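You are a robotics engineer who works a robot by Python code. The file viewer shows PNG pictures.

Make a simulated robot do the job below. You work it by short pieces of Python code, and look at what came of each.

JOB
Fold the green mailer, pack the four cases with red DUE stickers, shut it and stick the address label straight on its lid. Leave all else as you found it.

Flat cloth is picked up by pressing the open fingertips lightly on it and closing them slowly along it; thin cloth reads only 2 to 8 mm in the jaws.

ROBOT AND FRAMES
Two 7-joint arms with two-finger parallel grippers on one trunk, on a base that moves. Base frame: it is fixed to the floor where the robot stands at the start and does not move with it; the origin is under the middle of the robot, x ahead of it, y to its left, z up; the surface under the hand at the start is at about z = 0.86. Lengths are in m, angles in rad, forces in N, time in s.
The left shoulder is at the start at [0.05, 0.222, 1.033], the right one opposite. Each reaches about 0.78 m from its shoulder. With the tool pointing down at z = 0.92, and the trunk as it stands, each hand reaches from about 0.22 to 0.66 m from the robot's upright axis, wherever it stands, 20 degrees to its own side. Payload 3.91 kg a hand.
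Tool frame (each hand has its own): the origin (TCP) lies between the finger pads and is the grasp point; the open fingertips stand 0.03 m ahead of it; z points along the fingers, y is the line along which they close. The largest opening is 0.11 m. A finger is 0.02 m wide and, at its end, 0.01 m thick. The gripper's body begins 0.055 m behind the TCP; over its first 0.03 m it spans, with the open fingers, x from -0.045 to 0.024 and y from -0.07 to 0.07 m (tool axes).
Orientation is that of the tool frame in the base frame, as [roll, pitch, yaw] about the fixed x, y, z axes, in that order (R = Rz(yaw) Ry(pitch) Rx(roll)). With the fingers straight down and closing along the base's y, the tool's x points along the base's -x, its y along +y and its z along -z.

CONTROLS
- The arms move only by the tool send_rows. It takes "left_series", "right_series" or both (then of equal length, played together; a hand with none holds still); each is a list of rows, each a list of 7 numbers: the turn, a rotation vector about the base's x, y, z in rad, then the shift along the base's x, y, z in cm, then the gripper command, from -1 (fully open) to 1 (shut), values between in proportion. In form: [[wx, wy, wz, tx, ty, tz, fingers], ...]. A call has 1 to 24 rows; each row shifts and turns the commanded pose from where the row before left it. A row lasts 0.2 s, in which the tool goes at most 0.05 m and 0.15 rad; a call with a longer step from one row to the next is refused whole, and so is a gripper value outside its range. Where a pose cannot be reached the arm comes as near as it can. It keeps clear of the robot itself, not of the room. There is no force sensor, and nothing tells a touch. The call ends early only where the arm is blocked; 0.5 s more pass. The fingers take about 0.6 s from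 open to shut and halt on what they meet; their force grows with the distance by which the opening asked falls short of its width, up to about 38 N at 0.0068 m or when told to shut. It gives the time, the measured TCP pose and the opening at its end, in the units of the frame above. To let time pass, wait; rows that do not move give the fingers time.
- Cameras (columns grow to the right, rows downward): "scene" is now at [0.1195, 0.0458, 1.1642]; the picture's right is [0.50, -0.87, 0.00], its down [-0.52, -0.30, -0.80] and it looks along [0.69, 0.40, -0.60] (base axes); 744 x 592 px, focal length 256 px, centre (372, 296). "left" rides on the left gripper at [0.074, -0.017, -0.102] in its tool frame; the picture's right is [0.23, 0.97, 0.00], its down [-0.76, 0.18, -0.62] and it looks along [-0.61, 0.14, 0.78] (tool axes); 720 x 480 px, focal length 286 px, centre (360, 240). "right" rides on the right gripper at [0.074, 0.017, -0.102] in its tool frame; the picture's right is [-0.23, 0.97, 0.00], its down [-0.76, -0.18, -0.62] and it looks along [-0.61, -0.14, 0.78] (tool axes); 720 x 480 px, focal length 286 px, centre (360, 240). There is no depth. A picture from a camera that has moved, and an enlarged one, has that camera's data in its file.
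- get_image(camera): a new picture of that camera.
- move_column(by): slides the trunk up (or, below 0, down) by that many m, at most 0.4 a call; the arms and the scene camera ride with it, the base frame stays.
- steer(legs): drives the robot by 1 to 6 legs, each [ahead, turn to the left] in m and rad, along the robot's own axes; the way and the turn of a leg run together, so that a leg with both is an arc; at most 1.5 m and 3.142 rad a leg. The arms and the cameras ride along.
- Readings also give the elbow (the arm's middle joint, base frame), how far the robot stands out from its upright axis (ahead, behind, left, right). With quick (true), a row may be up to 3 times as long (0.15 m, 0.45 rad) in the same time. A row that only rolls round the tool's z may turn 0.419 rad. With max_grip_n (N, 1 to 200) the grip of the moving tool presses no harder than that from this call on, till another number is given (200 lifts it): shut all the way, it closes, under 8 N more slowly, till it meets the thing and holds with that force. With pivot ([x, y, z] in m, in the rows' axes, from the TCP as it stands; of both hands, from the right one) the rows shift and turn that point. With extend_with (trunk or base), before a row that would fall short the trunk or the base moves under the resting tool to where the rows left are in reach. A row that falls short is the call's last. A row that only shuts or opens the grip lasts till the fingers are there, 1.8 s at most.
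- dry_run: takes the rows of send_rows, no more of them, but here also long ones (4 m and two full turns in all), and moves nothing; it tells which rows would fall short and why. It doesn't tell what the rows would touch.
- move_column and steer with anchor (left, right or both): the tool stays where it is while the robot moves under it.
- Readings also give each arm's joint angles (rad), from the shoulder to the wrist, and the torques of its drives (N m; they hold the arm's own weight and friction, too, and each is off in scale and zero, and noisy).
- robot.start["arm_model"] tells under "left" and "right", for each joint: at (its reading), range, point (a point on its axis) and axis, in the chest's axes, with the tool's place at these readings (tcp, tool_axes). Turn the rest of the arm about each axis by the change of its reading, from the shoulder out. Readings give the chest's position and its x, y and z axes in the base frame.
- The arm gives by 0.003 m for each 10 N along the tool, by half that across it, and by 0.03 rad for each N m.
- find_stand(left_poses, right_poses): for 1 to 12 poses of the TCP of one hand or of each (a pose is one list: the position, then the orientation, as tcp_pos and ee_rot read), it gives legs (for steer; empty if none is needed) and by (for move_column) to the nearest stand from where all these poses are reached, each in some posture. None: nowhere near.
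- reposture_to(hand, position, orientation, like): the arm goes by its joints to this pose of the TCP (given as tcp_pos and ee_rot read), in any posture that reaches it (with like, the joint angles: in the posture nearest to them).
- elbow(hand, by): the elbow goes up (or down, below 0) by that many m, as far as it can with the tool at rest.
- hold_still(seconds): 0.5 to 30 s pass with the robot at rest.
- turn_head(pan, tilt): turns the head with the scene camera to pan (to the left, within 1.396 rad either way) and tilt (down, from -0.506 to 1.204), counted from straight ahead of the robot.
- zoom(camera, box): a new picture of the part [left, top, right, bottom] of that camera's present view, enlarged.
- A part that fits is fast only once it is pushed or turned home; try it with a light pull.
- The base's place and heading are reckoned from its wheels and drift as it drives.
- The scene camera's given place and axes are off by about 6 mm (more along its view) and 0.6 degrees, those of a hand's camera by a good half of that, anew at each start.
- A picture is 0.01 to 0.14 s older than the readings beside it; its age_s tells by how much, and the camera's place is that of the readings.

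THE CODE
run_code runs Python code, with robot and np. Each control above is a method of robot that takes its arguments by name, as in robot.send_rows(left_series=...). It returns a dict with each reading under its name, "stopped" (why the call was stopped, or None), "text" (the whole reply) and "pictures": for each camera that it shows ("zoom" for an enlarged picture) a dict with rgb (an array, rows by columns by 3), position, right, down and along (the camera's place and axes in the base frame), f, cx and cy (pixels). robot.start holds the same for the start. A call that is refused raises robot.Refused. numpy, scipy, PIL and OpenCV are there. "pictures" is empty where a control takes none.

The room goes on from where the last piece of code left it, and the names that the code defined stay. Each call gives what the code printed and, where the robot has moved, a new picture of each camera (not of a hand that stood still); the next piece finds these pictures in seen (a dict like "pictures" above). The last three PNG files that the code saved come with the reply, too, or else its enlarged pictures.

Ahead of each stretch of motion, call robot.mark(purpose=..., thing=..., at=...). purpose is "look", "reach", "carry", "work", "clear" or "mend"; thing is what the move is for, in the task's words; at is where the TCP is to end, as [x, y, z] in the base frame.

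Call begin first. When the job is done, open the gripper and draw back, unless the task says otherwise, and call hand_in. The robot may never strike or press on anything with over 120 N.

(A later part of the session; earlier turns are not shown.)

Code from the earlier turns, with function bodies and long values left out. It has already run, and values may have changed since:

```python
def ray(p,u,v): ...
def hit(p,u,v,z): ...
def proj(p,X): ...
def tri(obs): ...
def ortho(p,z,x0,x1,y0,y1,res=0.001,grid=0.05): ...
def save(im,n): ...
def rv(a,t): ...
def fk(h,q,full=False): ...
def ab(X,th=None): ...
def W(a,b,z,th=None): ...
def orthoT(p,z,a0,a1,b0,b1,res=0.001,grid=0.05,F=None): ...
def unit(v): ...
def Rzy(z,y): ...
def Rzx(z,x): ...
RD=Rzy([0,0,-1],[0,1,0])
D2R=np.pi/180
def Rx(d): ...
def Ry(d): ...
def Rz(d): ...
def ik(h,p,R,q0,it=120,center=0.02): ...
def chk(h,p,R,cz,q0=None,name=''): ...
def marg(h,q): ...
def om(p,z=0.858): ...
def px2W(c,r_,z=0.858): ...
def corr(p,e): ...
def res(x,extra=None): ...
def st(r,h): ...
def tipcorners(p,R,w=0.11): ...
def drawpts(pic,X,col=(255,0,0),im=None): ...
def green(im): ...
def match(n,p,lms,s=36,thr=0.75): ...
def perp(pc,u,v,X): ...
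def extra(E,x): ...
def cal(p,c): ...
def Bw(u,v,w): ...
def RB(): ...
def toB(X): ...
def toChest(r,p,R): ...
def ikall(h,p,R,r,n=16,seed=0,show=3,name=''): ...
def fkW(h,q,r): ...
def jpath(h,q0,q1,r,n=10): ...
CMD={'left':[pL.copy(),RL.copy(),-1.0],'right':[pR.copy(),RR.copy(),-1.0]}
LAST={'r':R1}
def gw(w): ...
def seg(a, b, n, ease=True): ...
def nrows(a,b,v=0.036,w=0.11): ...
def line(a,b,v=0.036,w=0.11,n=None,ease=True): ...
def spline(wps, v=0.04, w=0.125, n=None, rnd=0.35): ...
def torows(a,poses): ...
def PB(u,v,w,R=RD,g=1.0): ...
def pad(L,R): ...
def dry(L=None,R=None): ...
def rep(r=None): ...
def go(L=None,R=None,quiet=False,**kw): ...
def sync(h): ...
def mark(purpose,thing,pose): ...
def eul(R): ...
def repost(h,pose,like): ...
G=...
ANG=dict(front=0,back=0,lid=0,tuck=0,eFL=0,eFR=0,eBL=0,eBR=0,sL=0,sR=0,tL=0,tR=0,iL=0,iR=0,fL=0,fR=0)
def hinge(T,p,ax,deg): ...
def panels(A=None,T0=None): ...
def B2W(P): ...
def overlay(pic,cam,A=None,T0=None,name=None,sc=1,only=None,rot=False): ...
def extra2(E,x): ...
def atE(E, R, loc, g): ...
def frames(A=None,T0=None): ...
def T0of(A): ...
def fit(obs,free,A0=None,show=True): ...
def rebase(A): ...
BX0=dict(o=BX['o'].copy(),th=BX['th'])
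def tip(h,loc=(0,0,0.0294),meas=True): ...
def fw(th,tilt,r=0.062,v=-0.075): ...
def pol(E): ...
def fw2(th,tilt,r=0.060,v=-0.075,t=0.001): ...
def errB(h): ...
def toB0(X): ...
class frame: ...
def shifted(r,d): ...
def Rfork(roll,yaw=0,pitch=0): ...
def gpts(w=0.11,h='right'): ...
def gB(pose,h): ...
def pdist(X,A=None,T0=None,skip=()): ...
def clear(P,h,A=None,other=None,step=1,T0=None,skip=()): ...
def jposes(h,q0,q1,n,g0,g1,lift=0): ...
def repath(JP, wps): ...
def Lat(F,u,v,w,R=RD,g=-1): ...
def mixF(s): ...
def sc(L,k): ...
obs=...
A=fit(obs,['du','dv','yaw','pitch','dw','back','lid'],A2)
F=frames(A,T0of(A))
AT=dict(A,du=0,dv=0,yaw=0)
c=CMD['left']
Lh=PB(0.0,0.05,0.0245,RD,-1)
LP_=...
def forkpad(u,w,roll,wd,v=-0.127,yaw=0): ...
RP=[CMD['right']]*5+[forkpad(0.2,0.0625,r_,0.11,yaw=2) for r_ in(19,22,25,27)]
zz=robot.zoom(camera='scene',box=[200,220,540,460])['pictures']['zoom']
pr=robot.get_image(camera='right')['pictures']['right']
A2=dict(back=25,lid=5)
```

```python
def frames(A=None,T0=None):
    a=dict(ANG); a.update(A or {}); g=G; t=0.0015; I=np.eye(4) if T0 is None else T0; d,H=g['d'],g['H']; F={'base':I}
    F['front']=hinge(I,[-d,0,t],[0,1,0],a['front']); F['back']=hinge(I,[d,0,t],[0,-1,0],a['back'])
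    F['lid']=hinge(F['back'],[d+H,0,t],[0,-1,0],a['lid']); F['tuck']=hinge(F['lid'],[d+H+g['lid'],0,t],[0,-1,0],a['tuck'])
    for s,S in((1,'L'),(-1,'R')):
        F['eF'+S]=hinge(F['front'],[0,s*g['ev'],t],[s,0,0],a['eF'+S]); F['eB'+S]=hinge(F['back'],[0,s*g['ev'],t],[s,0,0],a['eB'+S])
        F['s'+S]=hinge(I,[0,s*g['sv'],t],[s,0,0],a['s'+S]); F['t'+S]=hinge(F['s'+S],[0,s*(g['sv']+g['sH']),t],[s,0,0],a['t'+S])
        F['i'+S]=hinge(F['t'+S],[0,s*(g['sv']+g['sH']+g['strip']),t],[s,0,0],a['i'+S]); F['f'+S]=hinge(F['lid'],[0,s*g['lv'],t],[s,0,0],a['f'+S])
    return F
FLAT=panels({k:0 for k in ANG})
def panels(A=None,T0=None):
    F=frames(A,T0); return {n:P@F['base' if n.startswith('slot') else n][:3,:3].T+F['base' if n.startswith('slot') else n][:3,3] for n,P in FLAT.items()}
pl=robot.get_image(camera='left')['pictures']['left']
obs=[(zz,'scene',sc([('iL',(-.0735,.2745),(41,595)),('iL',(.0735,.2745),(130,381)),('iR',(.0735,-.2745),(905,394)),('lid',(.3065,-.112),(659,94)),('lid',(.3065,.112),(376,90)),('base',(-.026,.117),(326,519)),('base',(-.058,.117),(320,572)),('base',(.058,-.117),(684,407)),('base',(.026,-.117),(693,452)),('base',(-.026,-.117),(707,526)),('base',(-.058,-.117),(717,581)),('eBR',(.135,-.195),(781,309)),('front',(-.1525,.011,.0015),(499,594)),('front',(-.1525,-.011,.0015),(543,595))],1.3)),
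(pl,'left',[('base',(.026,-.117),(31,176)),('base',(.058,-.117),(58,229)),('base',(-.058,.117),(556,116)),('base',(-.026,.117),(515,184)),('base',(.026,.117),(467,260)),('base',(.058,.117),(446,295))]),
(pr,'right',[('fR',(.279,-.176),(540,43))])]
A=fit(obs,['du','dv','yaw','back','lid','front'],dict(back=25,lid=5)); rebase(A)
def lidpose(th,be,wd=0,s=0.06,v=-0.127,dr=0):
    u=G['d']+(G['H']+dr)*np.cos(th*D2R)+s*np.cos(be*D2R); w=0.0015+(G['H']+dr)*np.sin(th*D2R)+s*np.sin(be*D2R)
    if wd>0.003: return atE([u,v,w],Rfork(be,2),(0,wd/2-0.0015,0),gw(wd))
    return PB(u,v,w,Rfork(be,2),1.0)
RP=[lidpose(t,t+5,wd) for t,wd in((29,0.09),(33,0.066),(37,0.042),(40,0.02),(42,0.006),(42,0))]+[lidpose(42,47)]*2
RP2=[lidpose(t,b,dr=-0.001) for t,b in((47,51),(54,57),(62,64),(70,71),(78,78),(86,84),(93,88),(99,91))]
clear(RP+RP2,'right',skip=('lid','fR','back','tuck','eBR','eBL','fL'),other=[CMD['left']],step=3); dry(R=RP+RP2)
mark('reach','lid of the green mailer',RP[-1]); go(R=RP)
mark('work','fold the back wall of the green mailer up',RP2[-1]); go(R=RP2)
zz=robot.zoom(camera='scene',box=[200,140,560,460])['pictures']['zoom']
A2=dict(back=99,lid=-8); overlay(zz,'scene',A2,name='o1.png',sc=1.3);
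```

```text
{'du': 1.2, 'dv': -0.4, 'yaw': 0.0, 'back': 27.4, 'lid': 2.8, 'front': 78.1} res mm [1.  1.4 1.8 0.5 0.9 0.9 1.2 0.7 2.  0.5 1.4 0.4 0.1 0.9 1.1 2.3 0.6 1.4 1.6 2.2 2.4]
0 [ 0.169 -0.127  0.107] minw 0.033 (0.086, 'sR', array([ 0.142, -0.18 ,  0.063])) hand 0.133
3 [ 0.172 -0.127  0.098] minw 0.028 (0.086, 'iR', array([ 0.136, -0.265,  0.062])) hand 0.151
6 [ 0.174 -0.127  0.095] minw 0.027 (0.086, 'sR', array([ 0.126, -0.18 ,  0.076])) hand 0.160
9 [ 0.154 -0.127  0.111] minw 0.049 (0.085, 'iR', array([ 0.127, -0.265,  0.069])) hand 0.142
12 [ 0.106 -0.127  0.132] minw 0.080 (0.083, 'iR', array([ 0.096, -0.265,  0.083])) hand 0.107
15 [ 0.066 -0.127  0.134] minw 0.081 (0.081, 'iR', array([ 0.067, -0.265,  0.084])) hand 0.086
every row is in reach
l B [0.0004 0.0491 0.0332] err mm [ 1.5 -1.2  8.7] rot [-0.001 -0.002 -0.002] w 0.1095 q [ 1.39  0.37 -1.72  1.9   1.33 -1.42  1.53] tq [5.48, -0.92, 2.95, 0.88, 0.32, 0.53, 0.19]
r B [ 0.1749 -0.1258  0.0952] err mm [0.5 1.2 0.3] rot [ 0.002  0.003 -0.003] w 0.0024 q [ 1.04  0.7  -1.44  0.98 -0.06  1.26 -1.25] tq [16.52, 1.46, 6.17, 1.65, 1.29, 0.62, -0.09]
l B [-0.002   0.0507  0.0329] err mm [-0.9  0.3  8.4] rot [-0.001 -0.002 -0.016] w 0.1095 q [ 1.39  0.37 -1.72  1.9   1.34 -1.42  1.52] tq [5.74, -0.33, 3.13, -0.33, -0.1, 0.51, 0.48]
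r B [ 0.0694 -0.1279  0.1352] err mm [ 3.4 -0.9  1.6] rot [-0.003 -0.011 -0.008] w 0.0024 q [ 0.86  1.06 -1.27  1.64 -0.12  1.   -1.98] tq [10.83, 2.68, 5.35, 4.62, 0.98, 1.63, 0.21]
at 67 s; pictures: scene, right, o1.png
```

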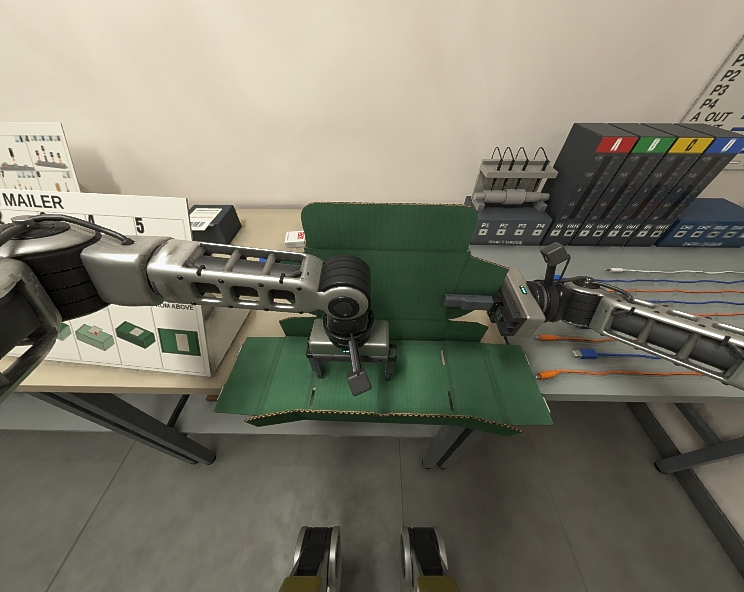

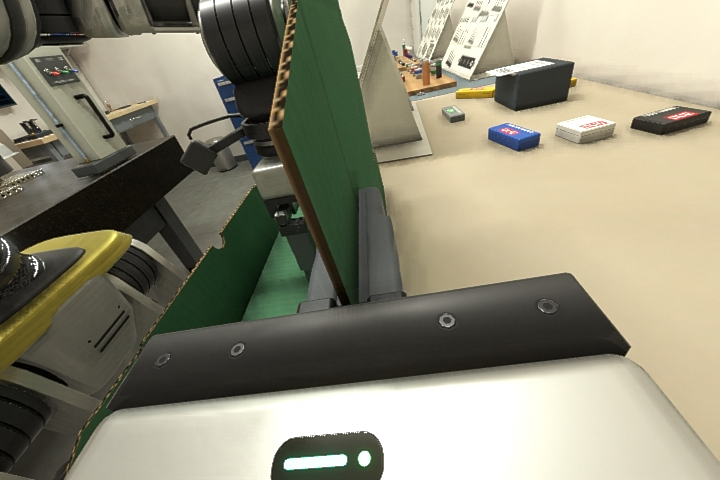

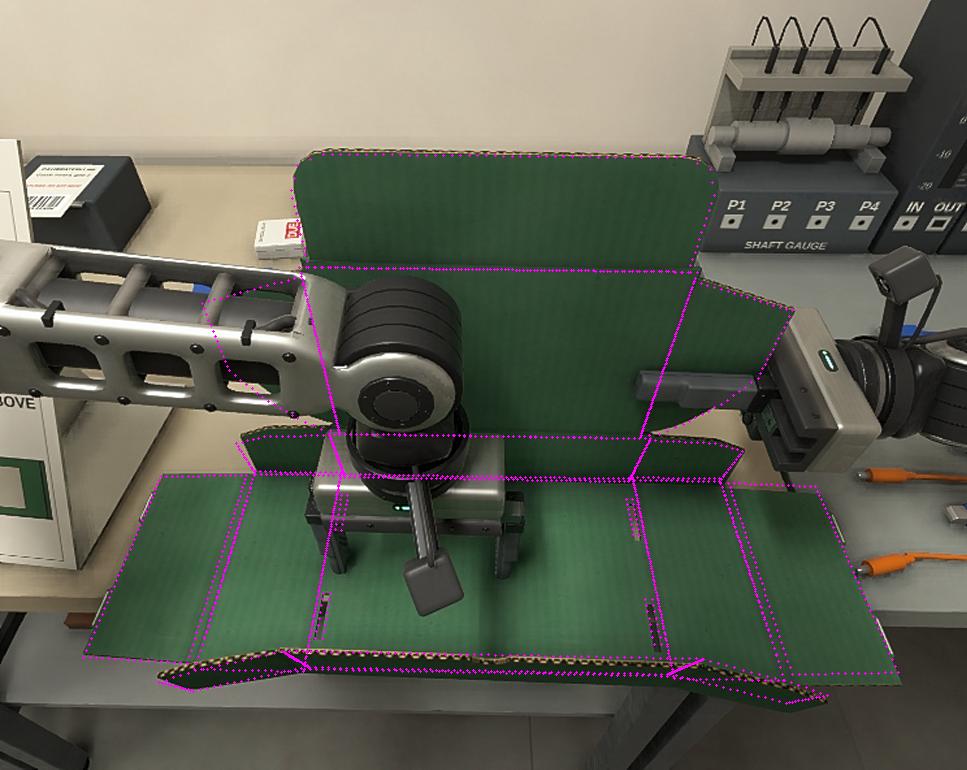

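```python
cL=toB(CMD['left'][0]); RL0=RB().T@CMD['left'][1]
def Ltilt(t,dep=0.0075,u=None): return atE([(cL[0] if u is None else u)-0.01,cL[1],0.0033-dep],Ry(-t)@RL0,(0.01,0,0.0294),-1)
LP_=[Ltilt(t) for t in(3,9,16,23,29,33,34)]
RP=[CMD['right']]*2+[lidpose(t,b,dr=-0.001) for t,b in((103,92),(109,94),(115,96),(121,98),(126,100))]
RP3=[lidpose(t,b,dr=-0.001) for t,b in((131,103),(137,107),(142,110),(147,113))]
clear(LP_[-1:],'left',dict(back=126,lid=-26),skip=('base',)); clear(LP_[-1:],'left',dict(back=147,lid=-34),skip=('base','front'))
clear(RP3[-1:],'right',dict(back=147,lid=-34),skip=('lid','fR'),other=LP_[-1:])
dry(LP_,RP+RP3)
mark('work','crease the back wall of the green mailer',RP3[-1]); go(LP_,RP)
zz=robot.zoom(camera='scene',box=[200,160,560,480])['pictures']['zoom']
A2=dict(back=126,lid=-26); overlay(zz,'scene',A2,name='o1.png',sc=1.3);
```

```text
0 [-0.019  0.05   0.026] minw -0.004 (0.01, 'sL', array([0.005, 0.114, 0.007])) 
0 [-0.019  0.05   0.026] minw -0.004 (0.004, 'lid', array([-0.013,  0.028,  0.097])) 
0 [-0.006 -0.127  0.096] minw 0.043 (0.025, 'eBR', array([ 0.032, -0.18 ,  0.062])) hand 0.077
every row is in reach
l B [-0.0192  0.0487  0.034 ] err mm [ 0.2 -1.7  8.2] rot [ 0.001 -0.01  -0.006] w 0.1096 q [ 1.38  0.29 -1.96  2.24  0.6  -1.62  2.05] tq [5.42, 0.14, 3.22, 0.86, 1.44, 0.51, 0.22]
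r B [ 0.0275 -0.1268  0.1258] err mm [2.3 0.2 6.1] rot [-0.005 -0.032 -0.007] w 0.0026 q [ 0.74  1.15 -1.22  1.78 -0.13  0.96 -2.22] tq [4.74, 4.18, 1.82, 3.77, 0.02, 1.11, 0.49]
at 69 s; pictures: scene, right, left, o1.png
```

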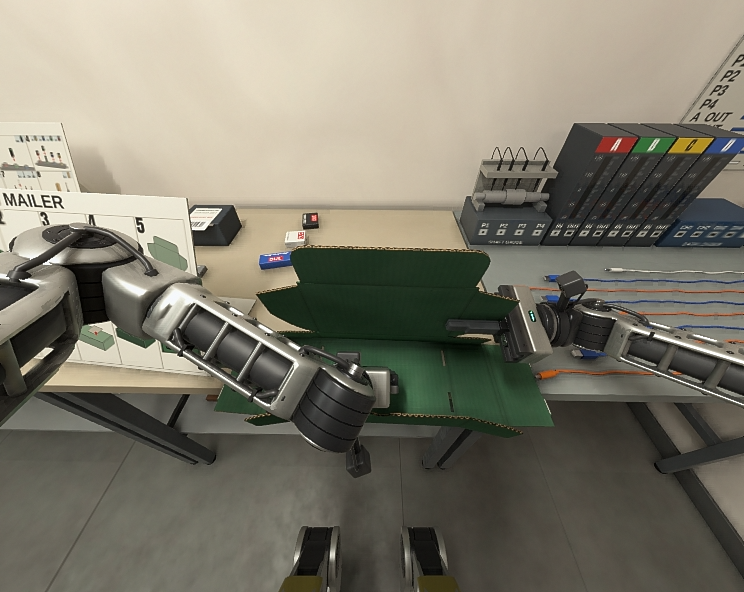

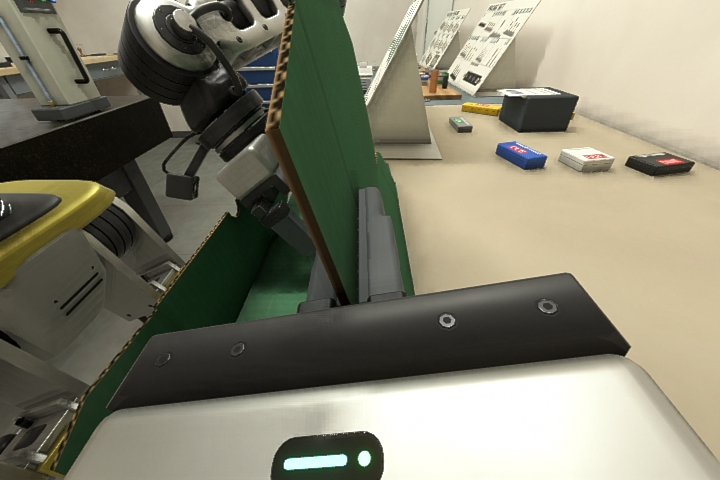

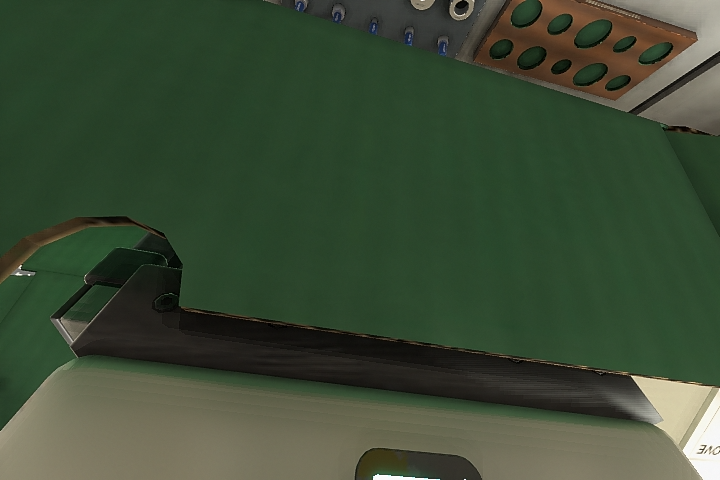

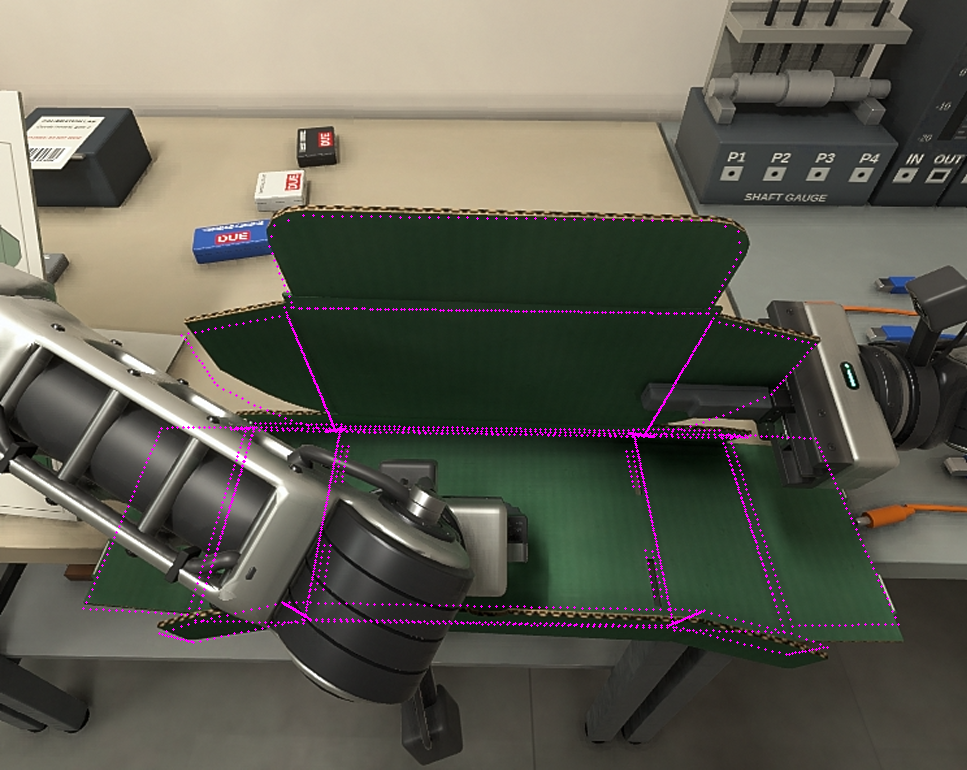

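```python
def wallang(s=0.0615):
    p,R=st(LAST['r'],'right'); pb=toB(p); xb=R[:,0]@RB(); c=pb-s*xb
    return np.round([180-np.degrees(np.arcsin(min(1,(c[2]-0.0015)/G['H']))),np.degrees(np.arctan2(xb[2],xb[0])),c[0],c[2]],3)
print(wallang())
def sh(ps,d): return [ps[0]+RB()@np.array(d),ps[1],ps[2]]
RP=[sh(lidpose(t,b,dr=-0.001),[-0.002,0,0]) for t,b in((131,104),(136,108),(141,111),(145,114))]
go(R=RP); print(wallang())
zz=robot.zoom(camera='scene',box=[200,160,560,480])['pictures']['zoom']
A2=dict(back=140,lid=-28); overlay(zz,'scene',A2,name='o1.png',sc=1.3);
```

```text
[119.956 101.854   0.04    0.066]
l B [-0.0192  0.0487  0.034 ] err mm [ 0.2 -1.7  8.2] rot [ 0.001 -0.01  -0.006] w 0.1096 q [ 1.38  0.29 -1.96  2.23  0.61 -1.62  2.05] tq [5.15, 0.08, 3.0, 1.24, 1.48, 0.43, 0.28]
r B [-0.0059 -0.1261  0.1061] err mm [1.8 0.9 7.9] rot [-0.007 -0.033 -0.013] w 0.0027 q [ 0.6   1.18 -1.18  1.86 -0.14  0.93 -2.54] tq [2.9, 5.67, 0.84, 1.59, -0.31, 0.34, 0.52]
[138.249 115.911   0.021   0.051]
at 71 s; pictures: scene, right, o1.png
```

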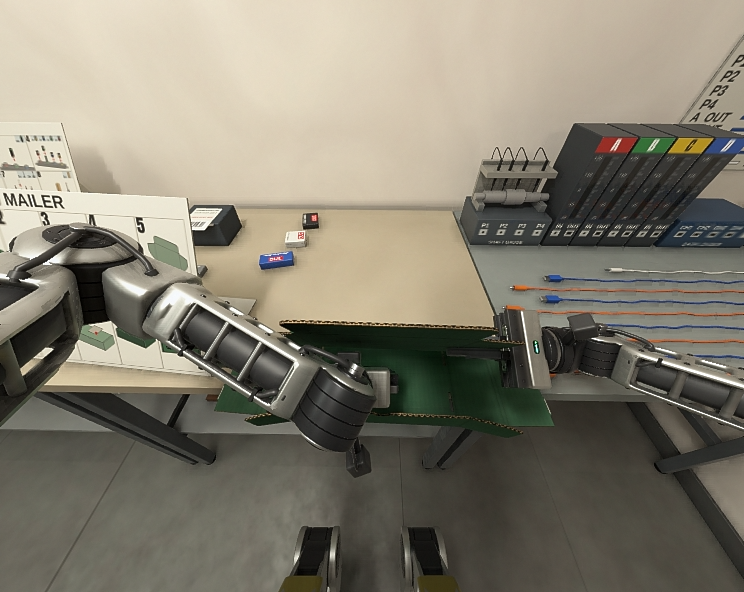

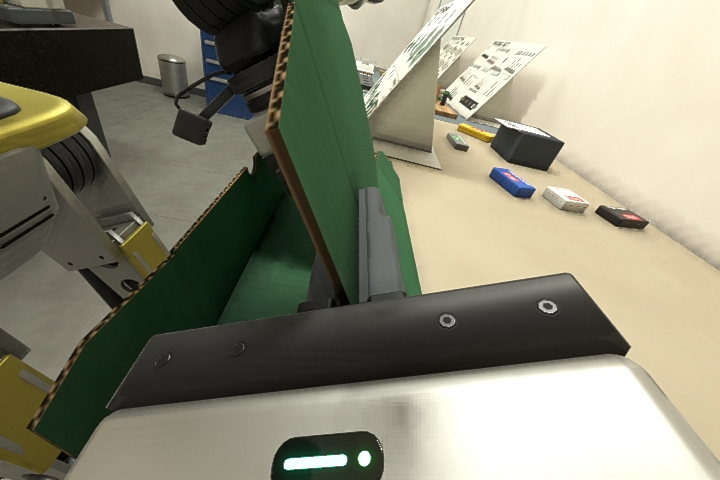

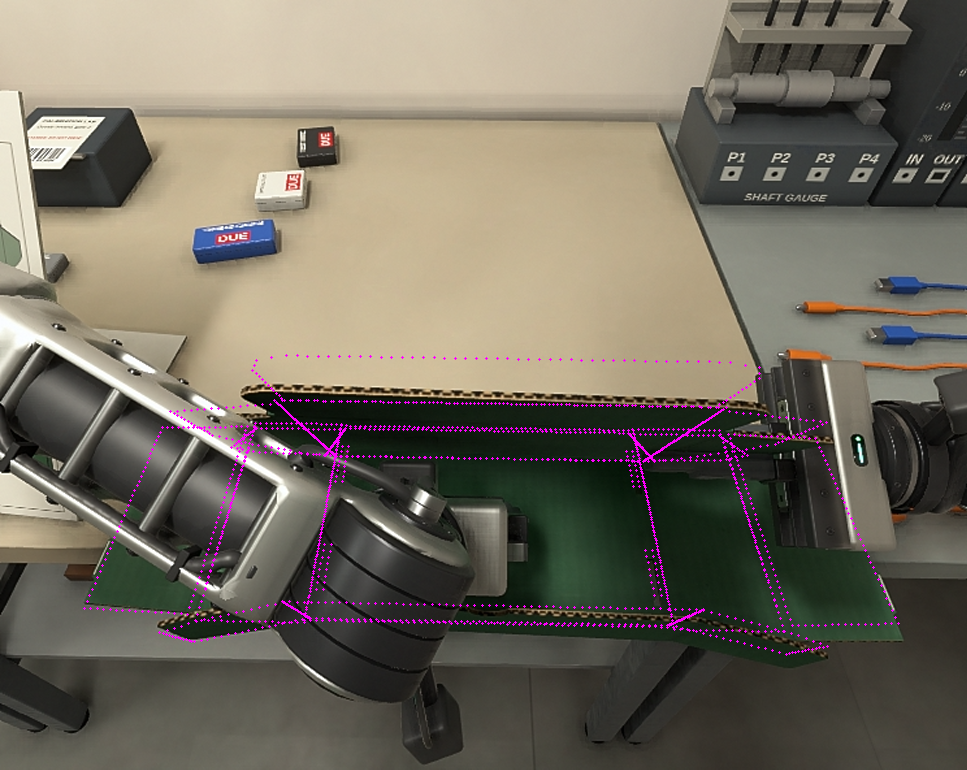

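```python
c=CMD['right']
go(R=[sh(c,[-0.002,0,-0.0045]),sh(c,[-0.004,0,-0.009])]); print(wallang())
```

```text
l B [-0.0193  0.0487  0.034 ] err mm [ 0.1 -1.7  8.2] rot [-0.001 -0.014 -0.006] w 0.1096 q [ 1.38  0.29 -1.96  2.23  0.6  -1.62  2.05] tq [5.38, -0.25, 3.12, 1.51, 1.71, 0.45, 0.27]
r B [-0.0118 -0.1259  0.1013] err mm [-0.1  1.1 12.1] rot [-0.001 -0.032 -0.013] w 0.0027 q [ 0.58  1.18 -1.18  1.85 -0.14  0.94 -2.56] tq [1.15, 4.77, -1.2, -1.35, -1.16, -0.79, 0.52]
[143.083 115.838   0.015   0.046]
at 72 s; pictures: scene, right
```

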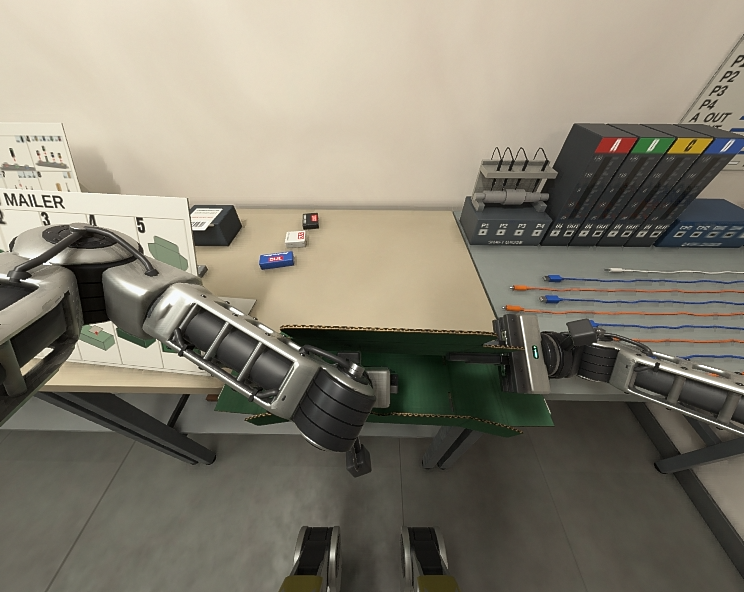

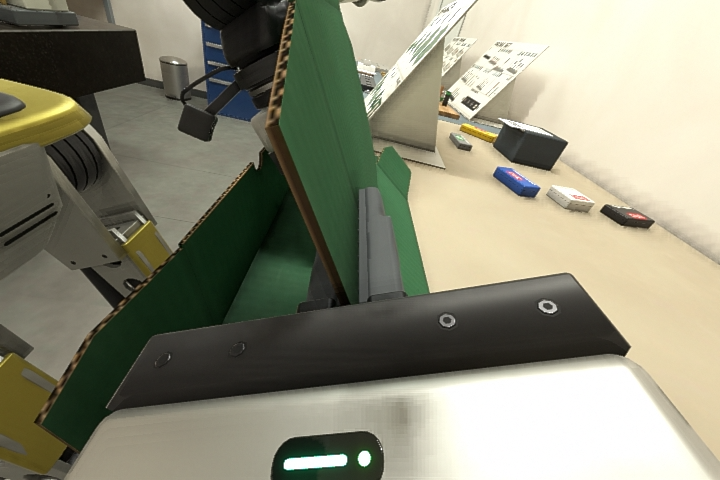

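```python
robot.mark(purpose='work',thing='let the back crease set',at=[float(t) for t in CMD['right'][0]])
LAST['r']=robot.hold_still(seconds=7); print(wallang())
RP=[sh(lidpose(t,b,s=0.0615),[-0.003,0,0]) for t,b in((143,114),(135,110),(126,105),(117,99),(108,92),(100,86),(94,82),(90,79))]
LP_=[CMD['left']]*3+[Ltilt(t) for t in(30,23,15,8,3,0)]
mark('work','stand the back wall upright',RP[-1]); go(LP_,RP); print(wallang())
e=RP[-1]; mark('clear','lid of the green mailer',e); go(R=[[e[0],e[1],gw(0.03)],[e[0],e[1],gw(0.06)]])
zz=robot.zoom(camera='scene',box=[200,140,560,460])['pictures']['zoom']
A2=dict(back=85,lid=-11); overlay(zz,'scene',A2,name='o1.png',sc=1.3);
```

```text
[144.452 115.772   0.015   0.045]
l B [0.0005 0.0497 0.0335] err mm [ 1.7 -0.6  8.3] rot [-0.009  0.002  0.006] w 0.1095 q [ 1.39  0.38 -1.72  1.9   1.34 -1.41  1.54] tq [5.99, -0.59, 3.94, 0.83, -0.34, 0.54, -0.15]
r B [ 0.0884 -0.1253  0.137 ] err mm [1.1 1.7 1.1] rot [ 0.001 -0.006 -0.001] w 0.0025 q [ 0.91  1.01 -1.3   1.56 -0.12  1.03 -1.76] tq [13.7, 2.76, 7.29, 2.93, 1.22, 0.81, -0.04]
[90.    79.321  0.077  0.077]
l B [0.001  0.049  0.0317] err mm [ 2.2 -1.4  6.5] rot [0.001 0.    0.003] w 0.11 q [ 1.39  0.37 -1.73  1.9   1.34 -1.42  1.54] tq [6.36, -0.71, 4.4, 0.91, -0.09, 0.51, -0.18]
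r B [ 0.0885 -0.1253  0.1367] err mm [1.2 1.7 0.8] rot [0.003 0.003 0.   ] w 0.0596 q [ 0.91  1.01 -1.3   1.55 -0.12  1.04 -1.75] tq [10.49, 3.91, 5.68, 2.64, 0.74, 0.34, -0.17]
at 83 s; pictures: scene, right, left, o1.png
```

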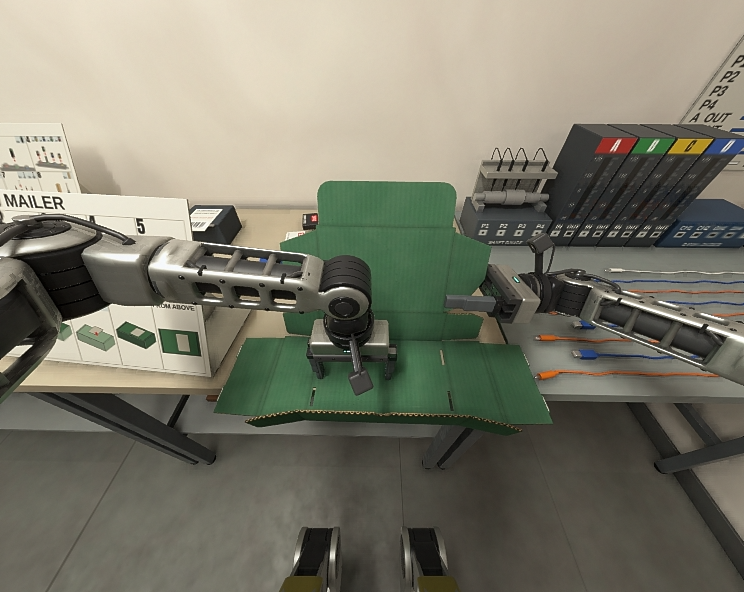

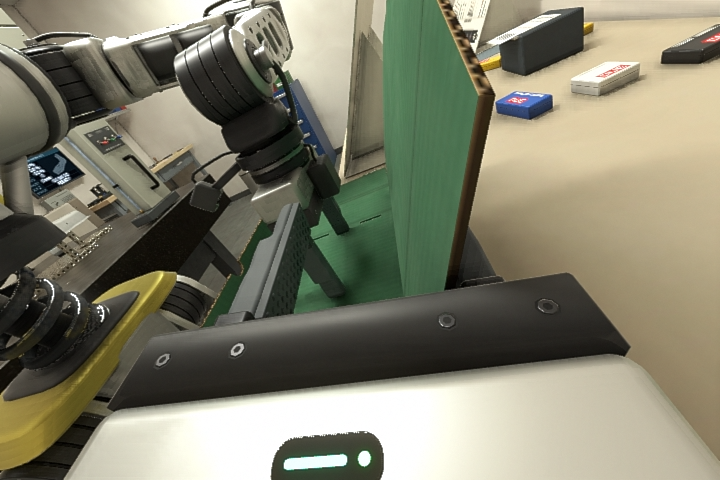

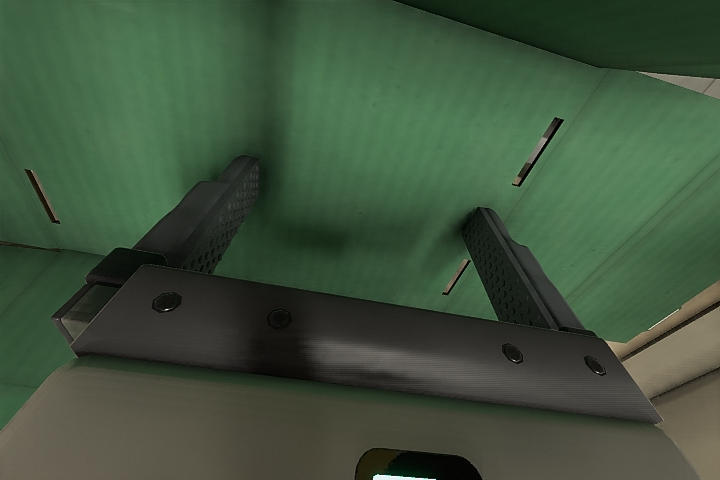

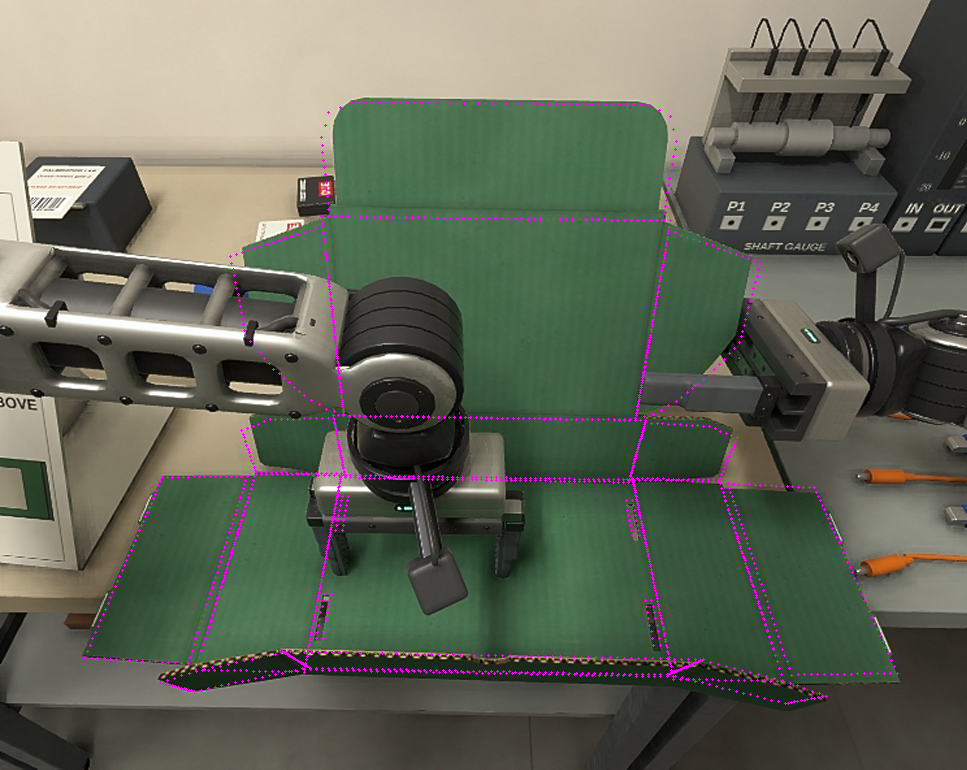

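```python
pl=seen['left']; pr=seen['right']
obs=[(zz,'scene',sc([('iL',(-.0735,.2745),(84,657)),('iL',(.0735,.2745),(162,477)),('iR',(.0735,-.2745),(818,491)),('iR',(-.0735,-.2745),(898,681)),('lid',(.3065,-.112),(663,213)),('lid',(.3065,.112),(330,208)),('fR',(.279,-.176),(749,258)),('fL',(.279,.176),(243,249)),('back',(.1525,-.12),(648,417)),('eBR',(.135,-.195),(731,433)),('eBL',(.135,.195),(251,425)),('front',(-.1525,.011,.0015),(476,656)),('front',(-.1525,-.011,.0015),(511,657))],1.3)),
(pl,'left',[('base',(.026,-.117),(29,169)),('base',(.058,-.117),(56,223)),('base',(-.058,.117),(559,119)),('base',(-.026,.117),(516,185)),('base',(.026,.117),(467,260)),('base',(.058,.117),(446,294))]),
(pr,'right',[('fR',(.279,-.176),(479,95))])]
A=fit(obs,['du','dv','yaw','back','lid','front','eBR','eBL'],dict(back=80,lid=-10))
overlay(zz,'scene',A,T0of(A),name='o1.png',sc=1.3); overlay(pr,'right',A,T0of(A),name='o2.png',sc=1.3)
p,R=st(LAST['r'],'right'); F=frames(A,T0of(A)); X=toB(p+R@np.array([0,0.03,0.02])); print('rear pad in lid frame',(np.linalg.inv(F['lid'])@np.r_[X,1]))
```

```text
{'du': -2.2, 'dv': -0.2, 'yaw': -0.5, 'back': 81.8, 'lid': -15.6, 'front': 80.3, 'eBR': -5.0, 'eBL': -2.6} res mm [0.3 0.5 1.1 1.2 0.2 0.7 2.2 1.7 2.3 3.3 5.2 2.6 0.6 0.8 0.6 1.2 1.2 0.9 1.2 0.4]
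rear pad in lid frame [ 0.2175 -0.1042 -0.0047  1.    ]
at 83 s; pictures: o1.png, o2.png
```

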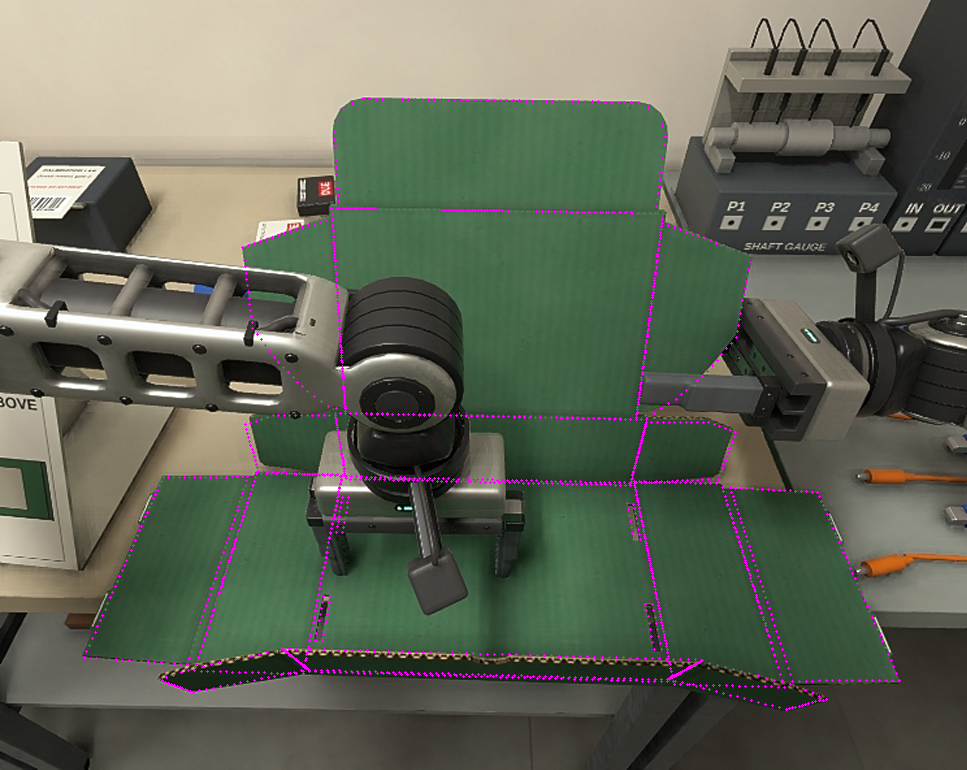

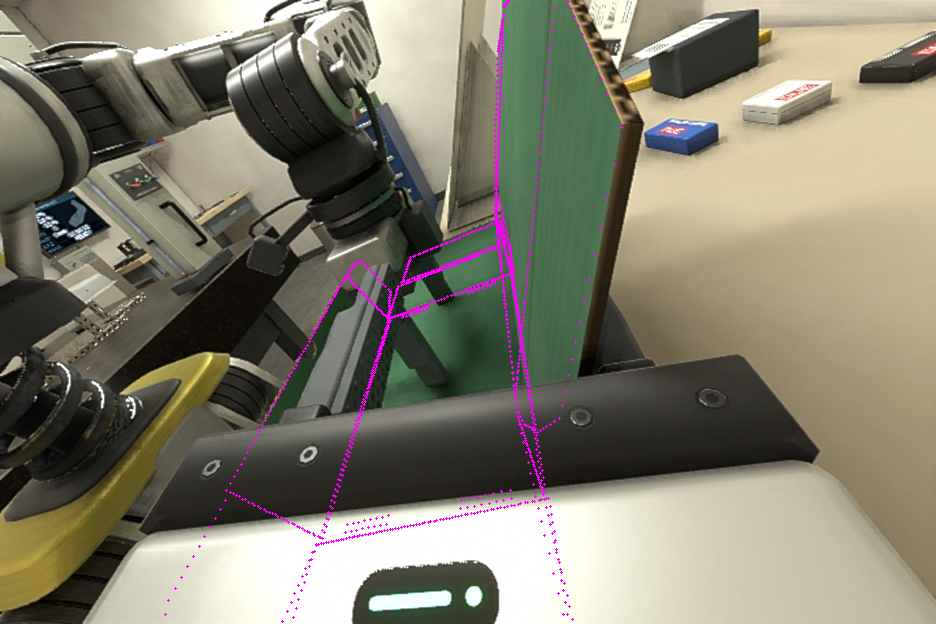

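```python
rebase(A)
def Rside(s,pitch=8,yaw=0): return Rz(s*yaw)@Rzx([0,-s,-np.tan(pitch*D2R)],[0,0,1])
def earpose(f,s,psi,gap=None,r=0.052,w=0.055,thw=87,dy=0,yaw=0):
    uw=G['d']+(w-0.0015)/np.tan(thw*D2R); ps=psi*D2R
    Q=r*np.array([np.sin(ps),-np.cos(ps)])+0.0015*np.array([-np.cos(ps),-np.sin(ps)])
    xB=Q[0]-0.009*np.interp(psi,[75,105],[1,0]); yt=Q[1]+dy
    if gap is None: gap=0.062 if psi<=100 else xB+np.interp(psi,[100,128],[0.012,0.002])
    E=[f*(uw-(xB-gap/2)),s*(G['ev']-yt),w]
    return atE(E,Rside(s,8,yaw),(0,0,0.0294),gw(gap))
c=CMD['right']; e0=earpose(1,-1,-25,dy=-0.022)
print(toB(e0[0]))
RP0=spline([c,PB(0.092,-0.2,0.135,Rside(-1,3),gw(0.06)),PB(0.125,-0.225,0.115,Rside(-1,6),gw(0.06)),PB(0.15,-0.222,0.075,Rside(-1,8),gw(0.062)),earpose(1,-1,-22,dy=-0.004)],v=0.03,rnd=0.25)
RP1=[earpose(1,-1,p) for p in(-5,15,35,55,74,90,104,118,132,144,152,156)]
clear(RP0,'right'); clear(RP1[-1:],'right',dict(back=87),skip=('eBR','back'),other=[CMD['left']]); dry(R=RP0+RP1)
```

```text
[ 0.1446 -0.2176  0.0591]
0 [ 0.091 -0.149  0.136] minw 0.087 (0.001, 'fR', array([ 0.122, -0.119,  0.142])) 
1 [ 0.091 -0.175  0.135] minw 0.090 (0.001, 'fR', array([ 0.122, -0.17 ,  0.143])) 
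2 [ 0.098 -0.202  0.131] minw 0.090 (0.008, 'fR', array([ 0.128, -0.172,  0.139])) 
3 [ 0.118 -0.219  0.118] minw 0.079 (0.03, 'fR', array([ 0.088, -0.189,  0.125])) 
4 [ 0.136 -0.224  0.097] minw 0.059 (0.025, 'eBR', array([ 0.097, -0.196,  0.083])) 
5 [ 0.146 -0.217  0.074] minw 0.037 (0.012, 'eBR', array([ 0.106, -0.189,  0.06 ])) 
6 [ 0.142 -0.201  0.059] minw 0.022 (0.004, 'eBR', array([ 0.096, -0.197,  0.048])) 
0 [ 0.071 -0.102  0.059] minw 0.022 (0.004, 'fR', array([ 0.113, -0.179,  0.178])) hand 0.060
every row is in reach
at 83 s; pictures: scene
```

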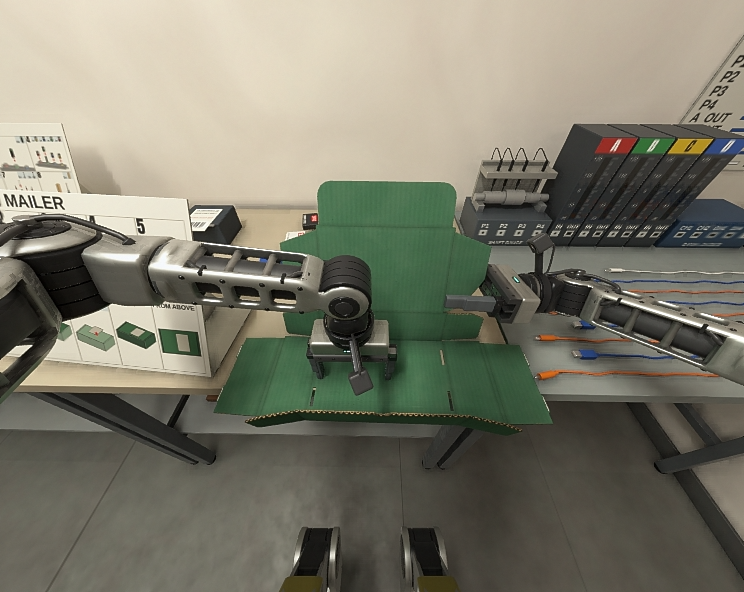

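```python
RP0=spline([c,PB(0.092,-0.2,0.135,Rside(-1,3),gw(0.06)),PB(0.13,-0.228,0.115,Rside(-1,6),gw(0.06)),PB(0.158,-0.228,0.075,Rside(-1,8),gw(0.062)),PB(0.158,-0.208,0.06,Rside(-1,8),gw(0.062))],v=0.03,rnd=0.25)
mark('reach','right rear ear of the green mailer',RP0[-1]); go(R=RP0)
zz=robot.zoom(camera='scene',box=[200,140,560,460])['pictures']['zoom']
overlay(zz,'scene',name='o1.png',sc=1.3); overlay(robot.get_image(camera='right')['pictures']['right'],'right',name='o2.png',sc=1.3);
```

```text
l B [0.0028 0.0491 0.0317] err mm [ 2.2 -1.5  6.5] rot [0.001 0.    0.003] w 0.11 q [ 1.4   0.37 -1.74  1.89  1.35 -1.4   1.54] tq [6.13, -0.8, 4.12, 0.76, -0.01, 0.52, -0.13]
r B [ 0.1587 -0.2058  0.0577] err mm [ 0.7  2.2 -2.3] rot [ 0.001 -0.003  0.005] w 0.0622 q [ 0.96  0.79 -1.32  0.88 -0.29  1.42 -1.97] tq [13.25, 4.02, 4.43, 1.66, 0.83, 0.27, -0.09]
at 85 s; pictures: scene, right, o1.png, o2.png
```

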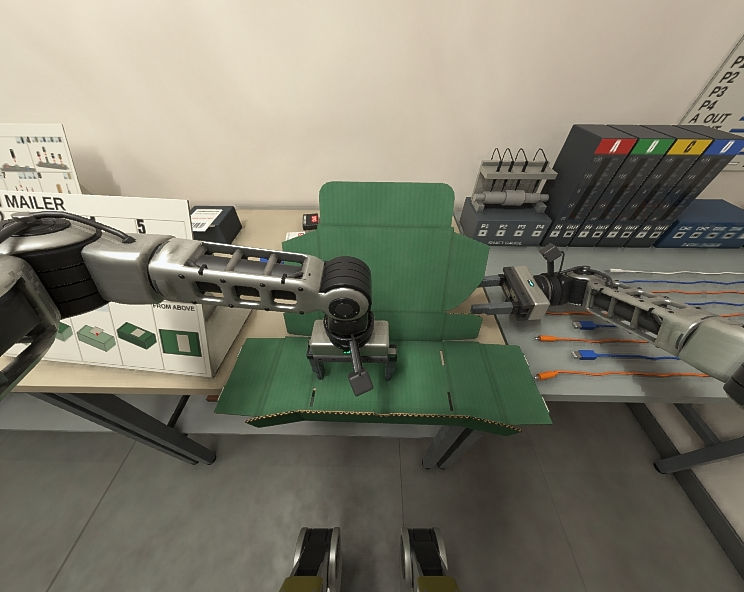

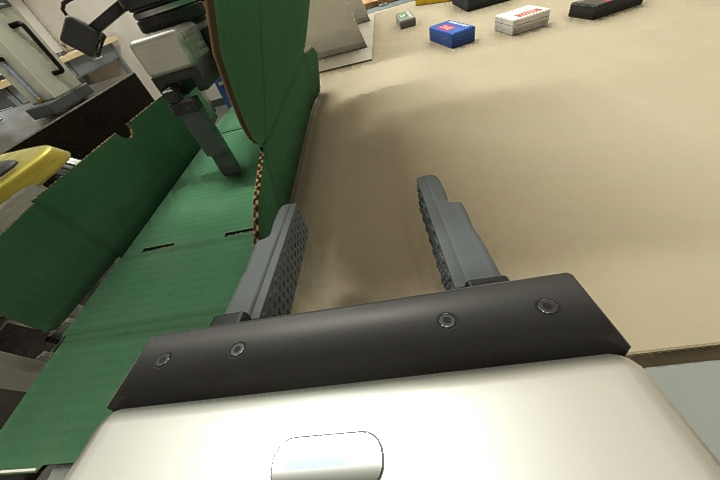

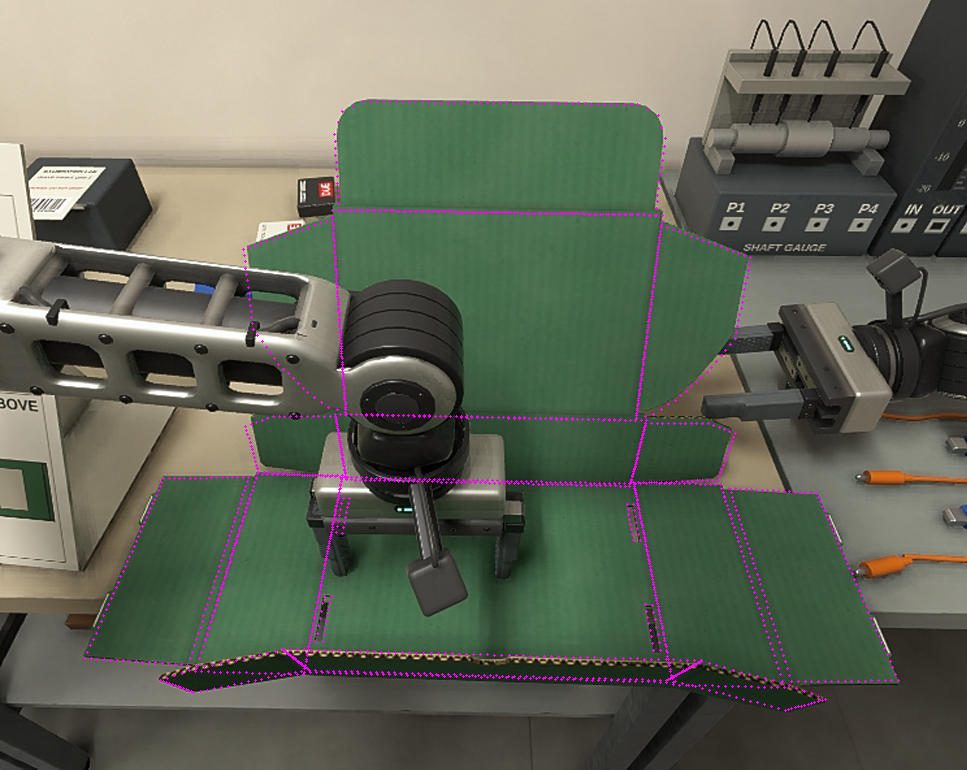

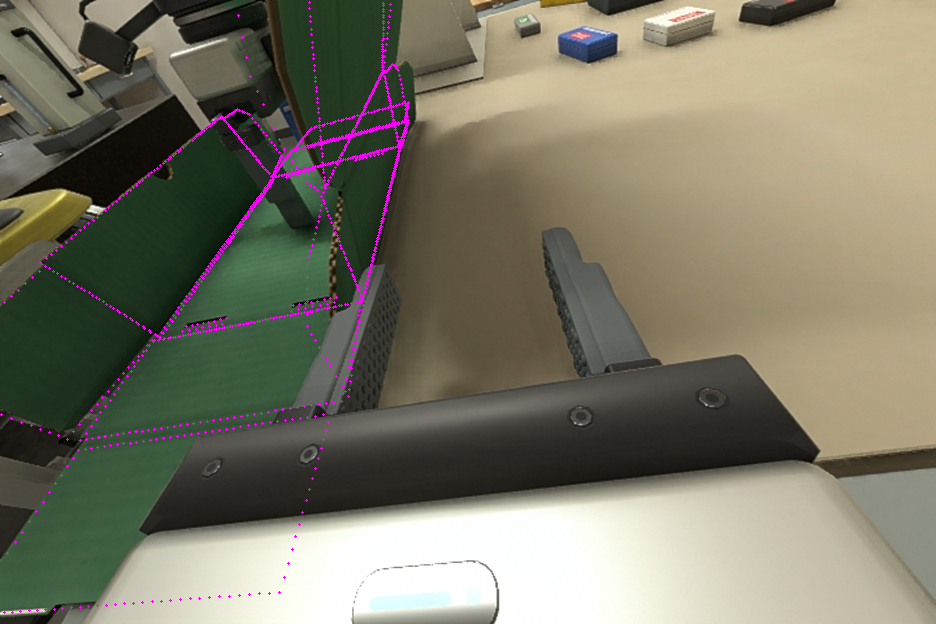

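```python
RP1=[earpose(1,-1,-22,0.068,thw=80)]+[earpose(1,-1,p,0.068,thw=t) for p,t in((-3,80),(17,80),(37,80),(57,81),(75,82),(90,83))]+[earpose(1,-1,104,0.066,thw=84),earpose(1,-1,118,thw=85)]+[earpose(1,-1,p) for p in(132,144,152,156,156,156)]
mark('work','fold the right rear ear of the green mailer in',RP1[-1]); go(R=RP1)
zz=robot.zoom(camera='scene',box=[340,240,540,420])['pictures']['zoom']
A2=dict(back=87,eBR=156); overlay(zz,'scene',A2,name='o1.png',sc=1.3,only=['back','eBR','base','lid']); overlay(robot.get_image(camera='right')['pictures']['right'],'right',A2,name='o2.png',sc=1.3,only=['back','eBR']);
```

```text
l B [0.0028 0.0492 0.0317] err mm [ 2.1 -1.4  6.5] rot [ 0.002  0.001 -0.001] w 0.11 q [ 1.41  0.37 -1.74  1.9   1.35 -1.41  1.54] tq [6.25, -0.98, 4.21, 0.57, -0.1, 0.51, -0.08]
r B [ 0.0711 -0.101   0.0592] err mm [0.1 1.2 0.1] rot [-0.004 -0.001 -0.003] w 0.0244 q [ 0.84  0.96 -1.36  1.57 -0.29  0.9  -1.95] tq [10.81, 2.56, 5.43, 2.78, 0.66, 0.36, -0.14]
at 88 s; pictures: scene, right, o1.png, o2.png
```

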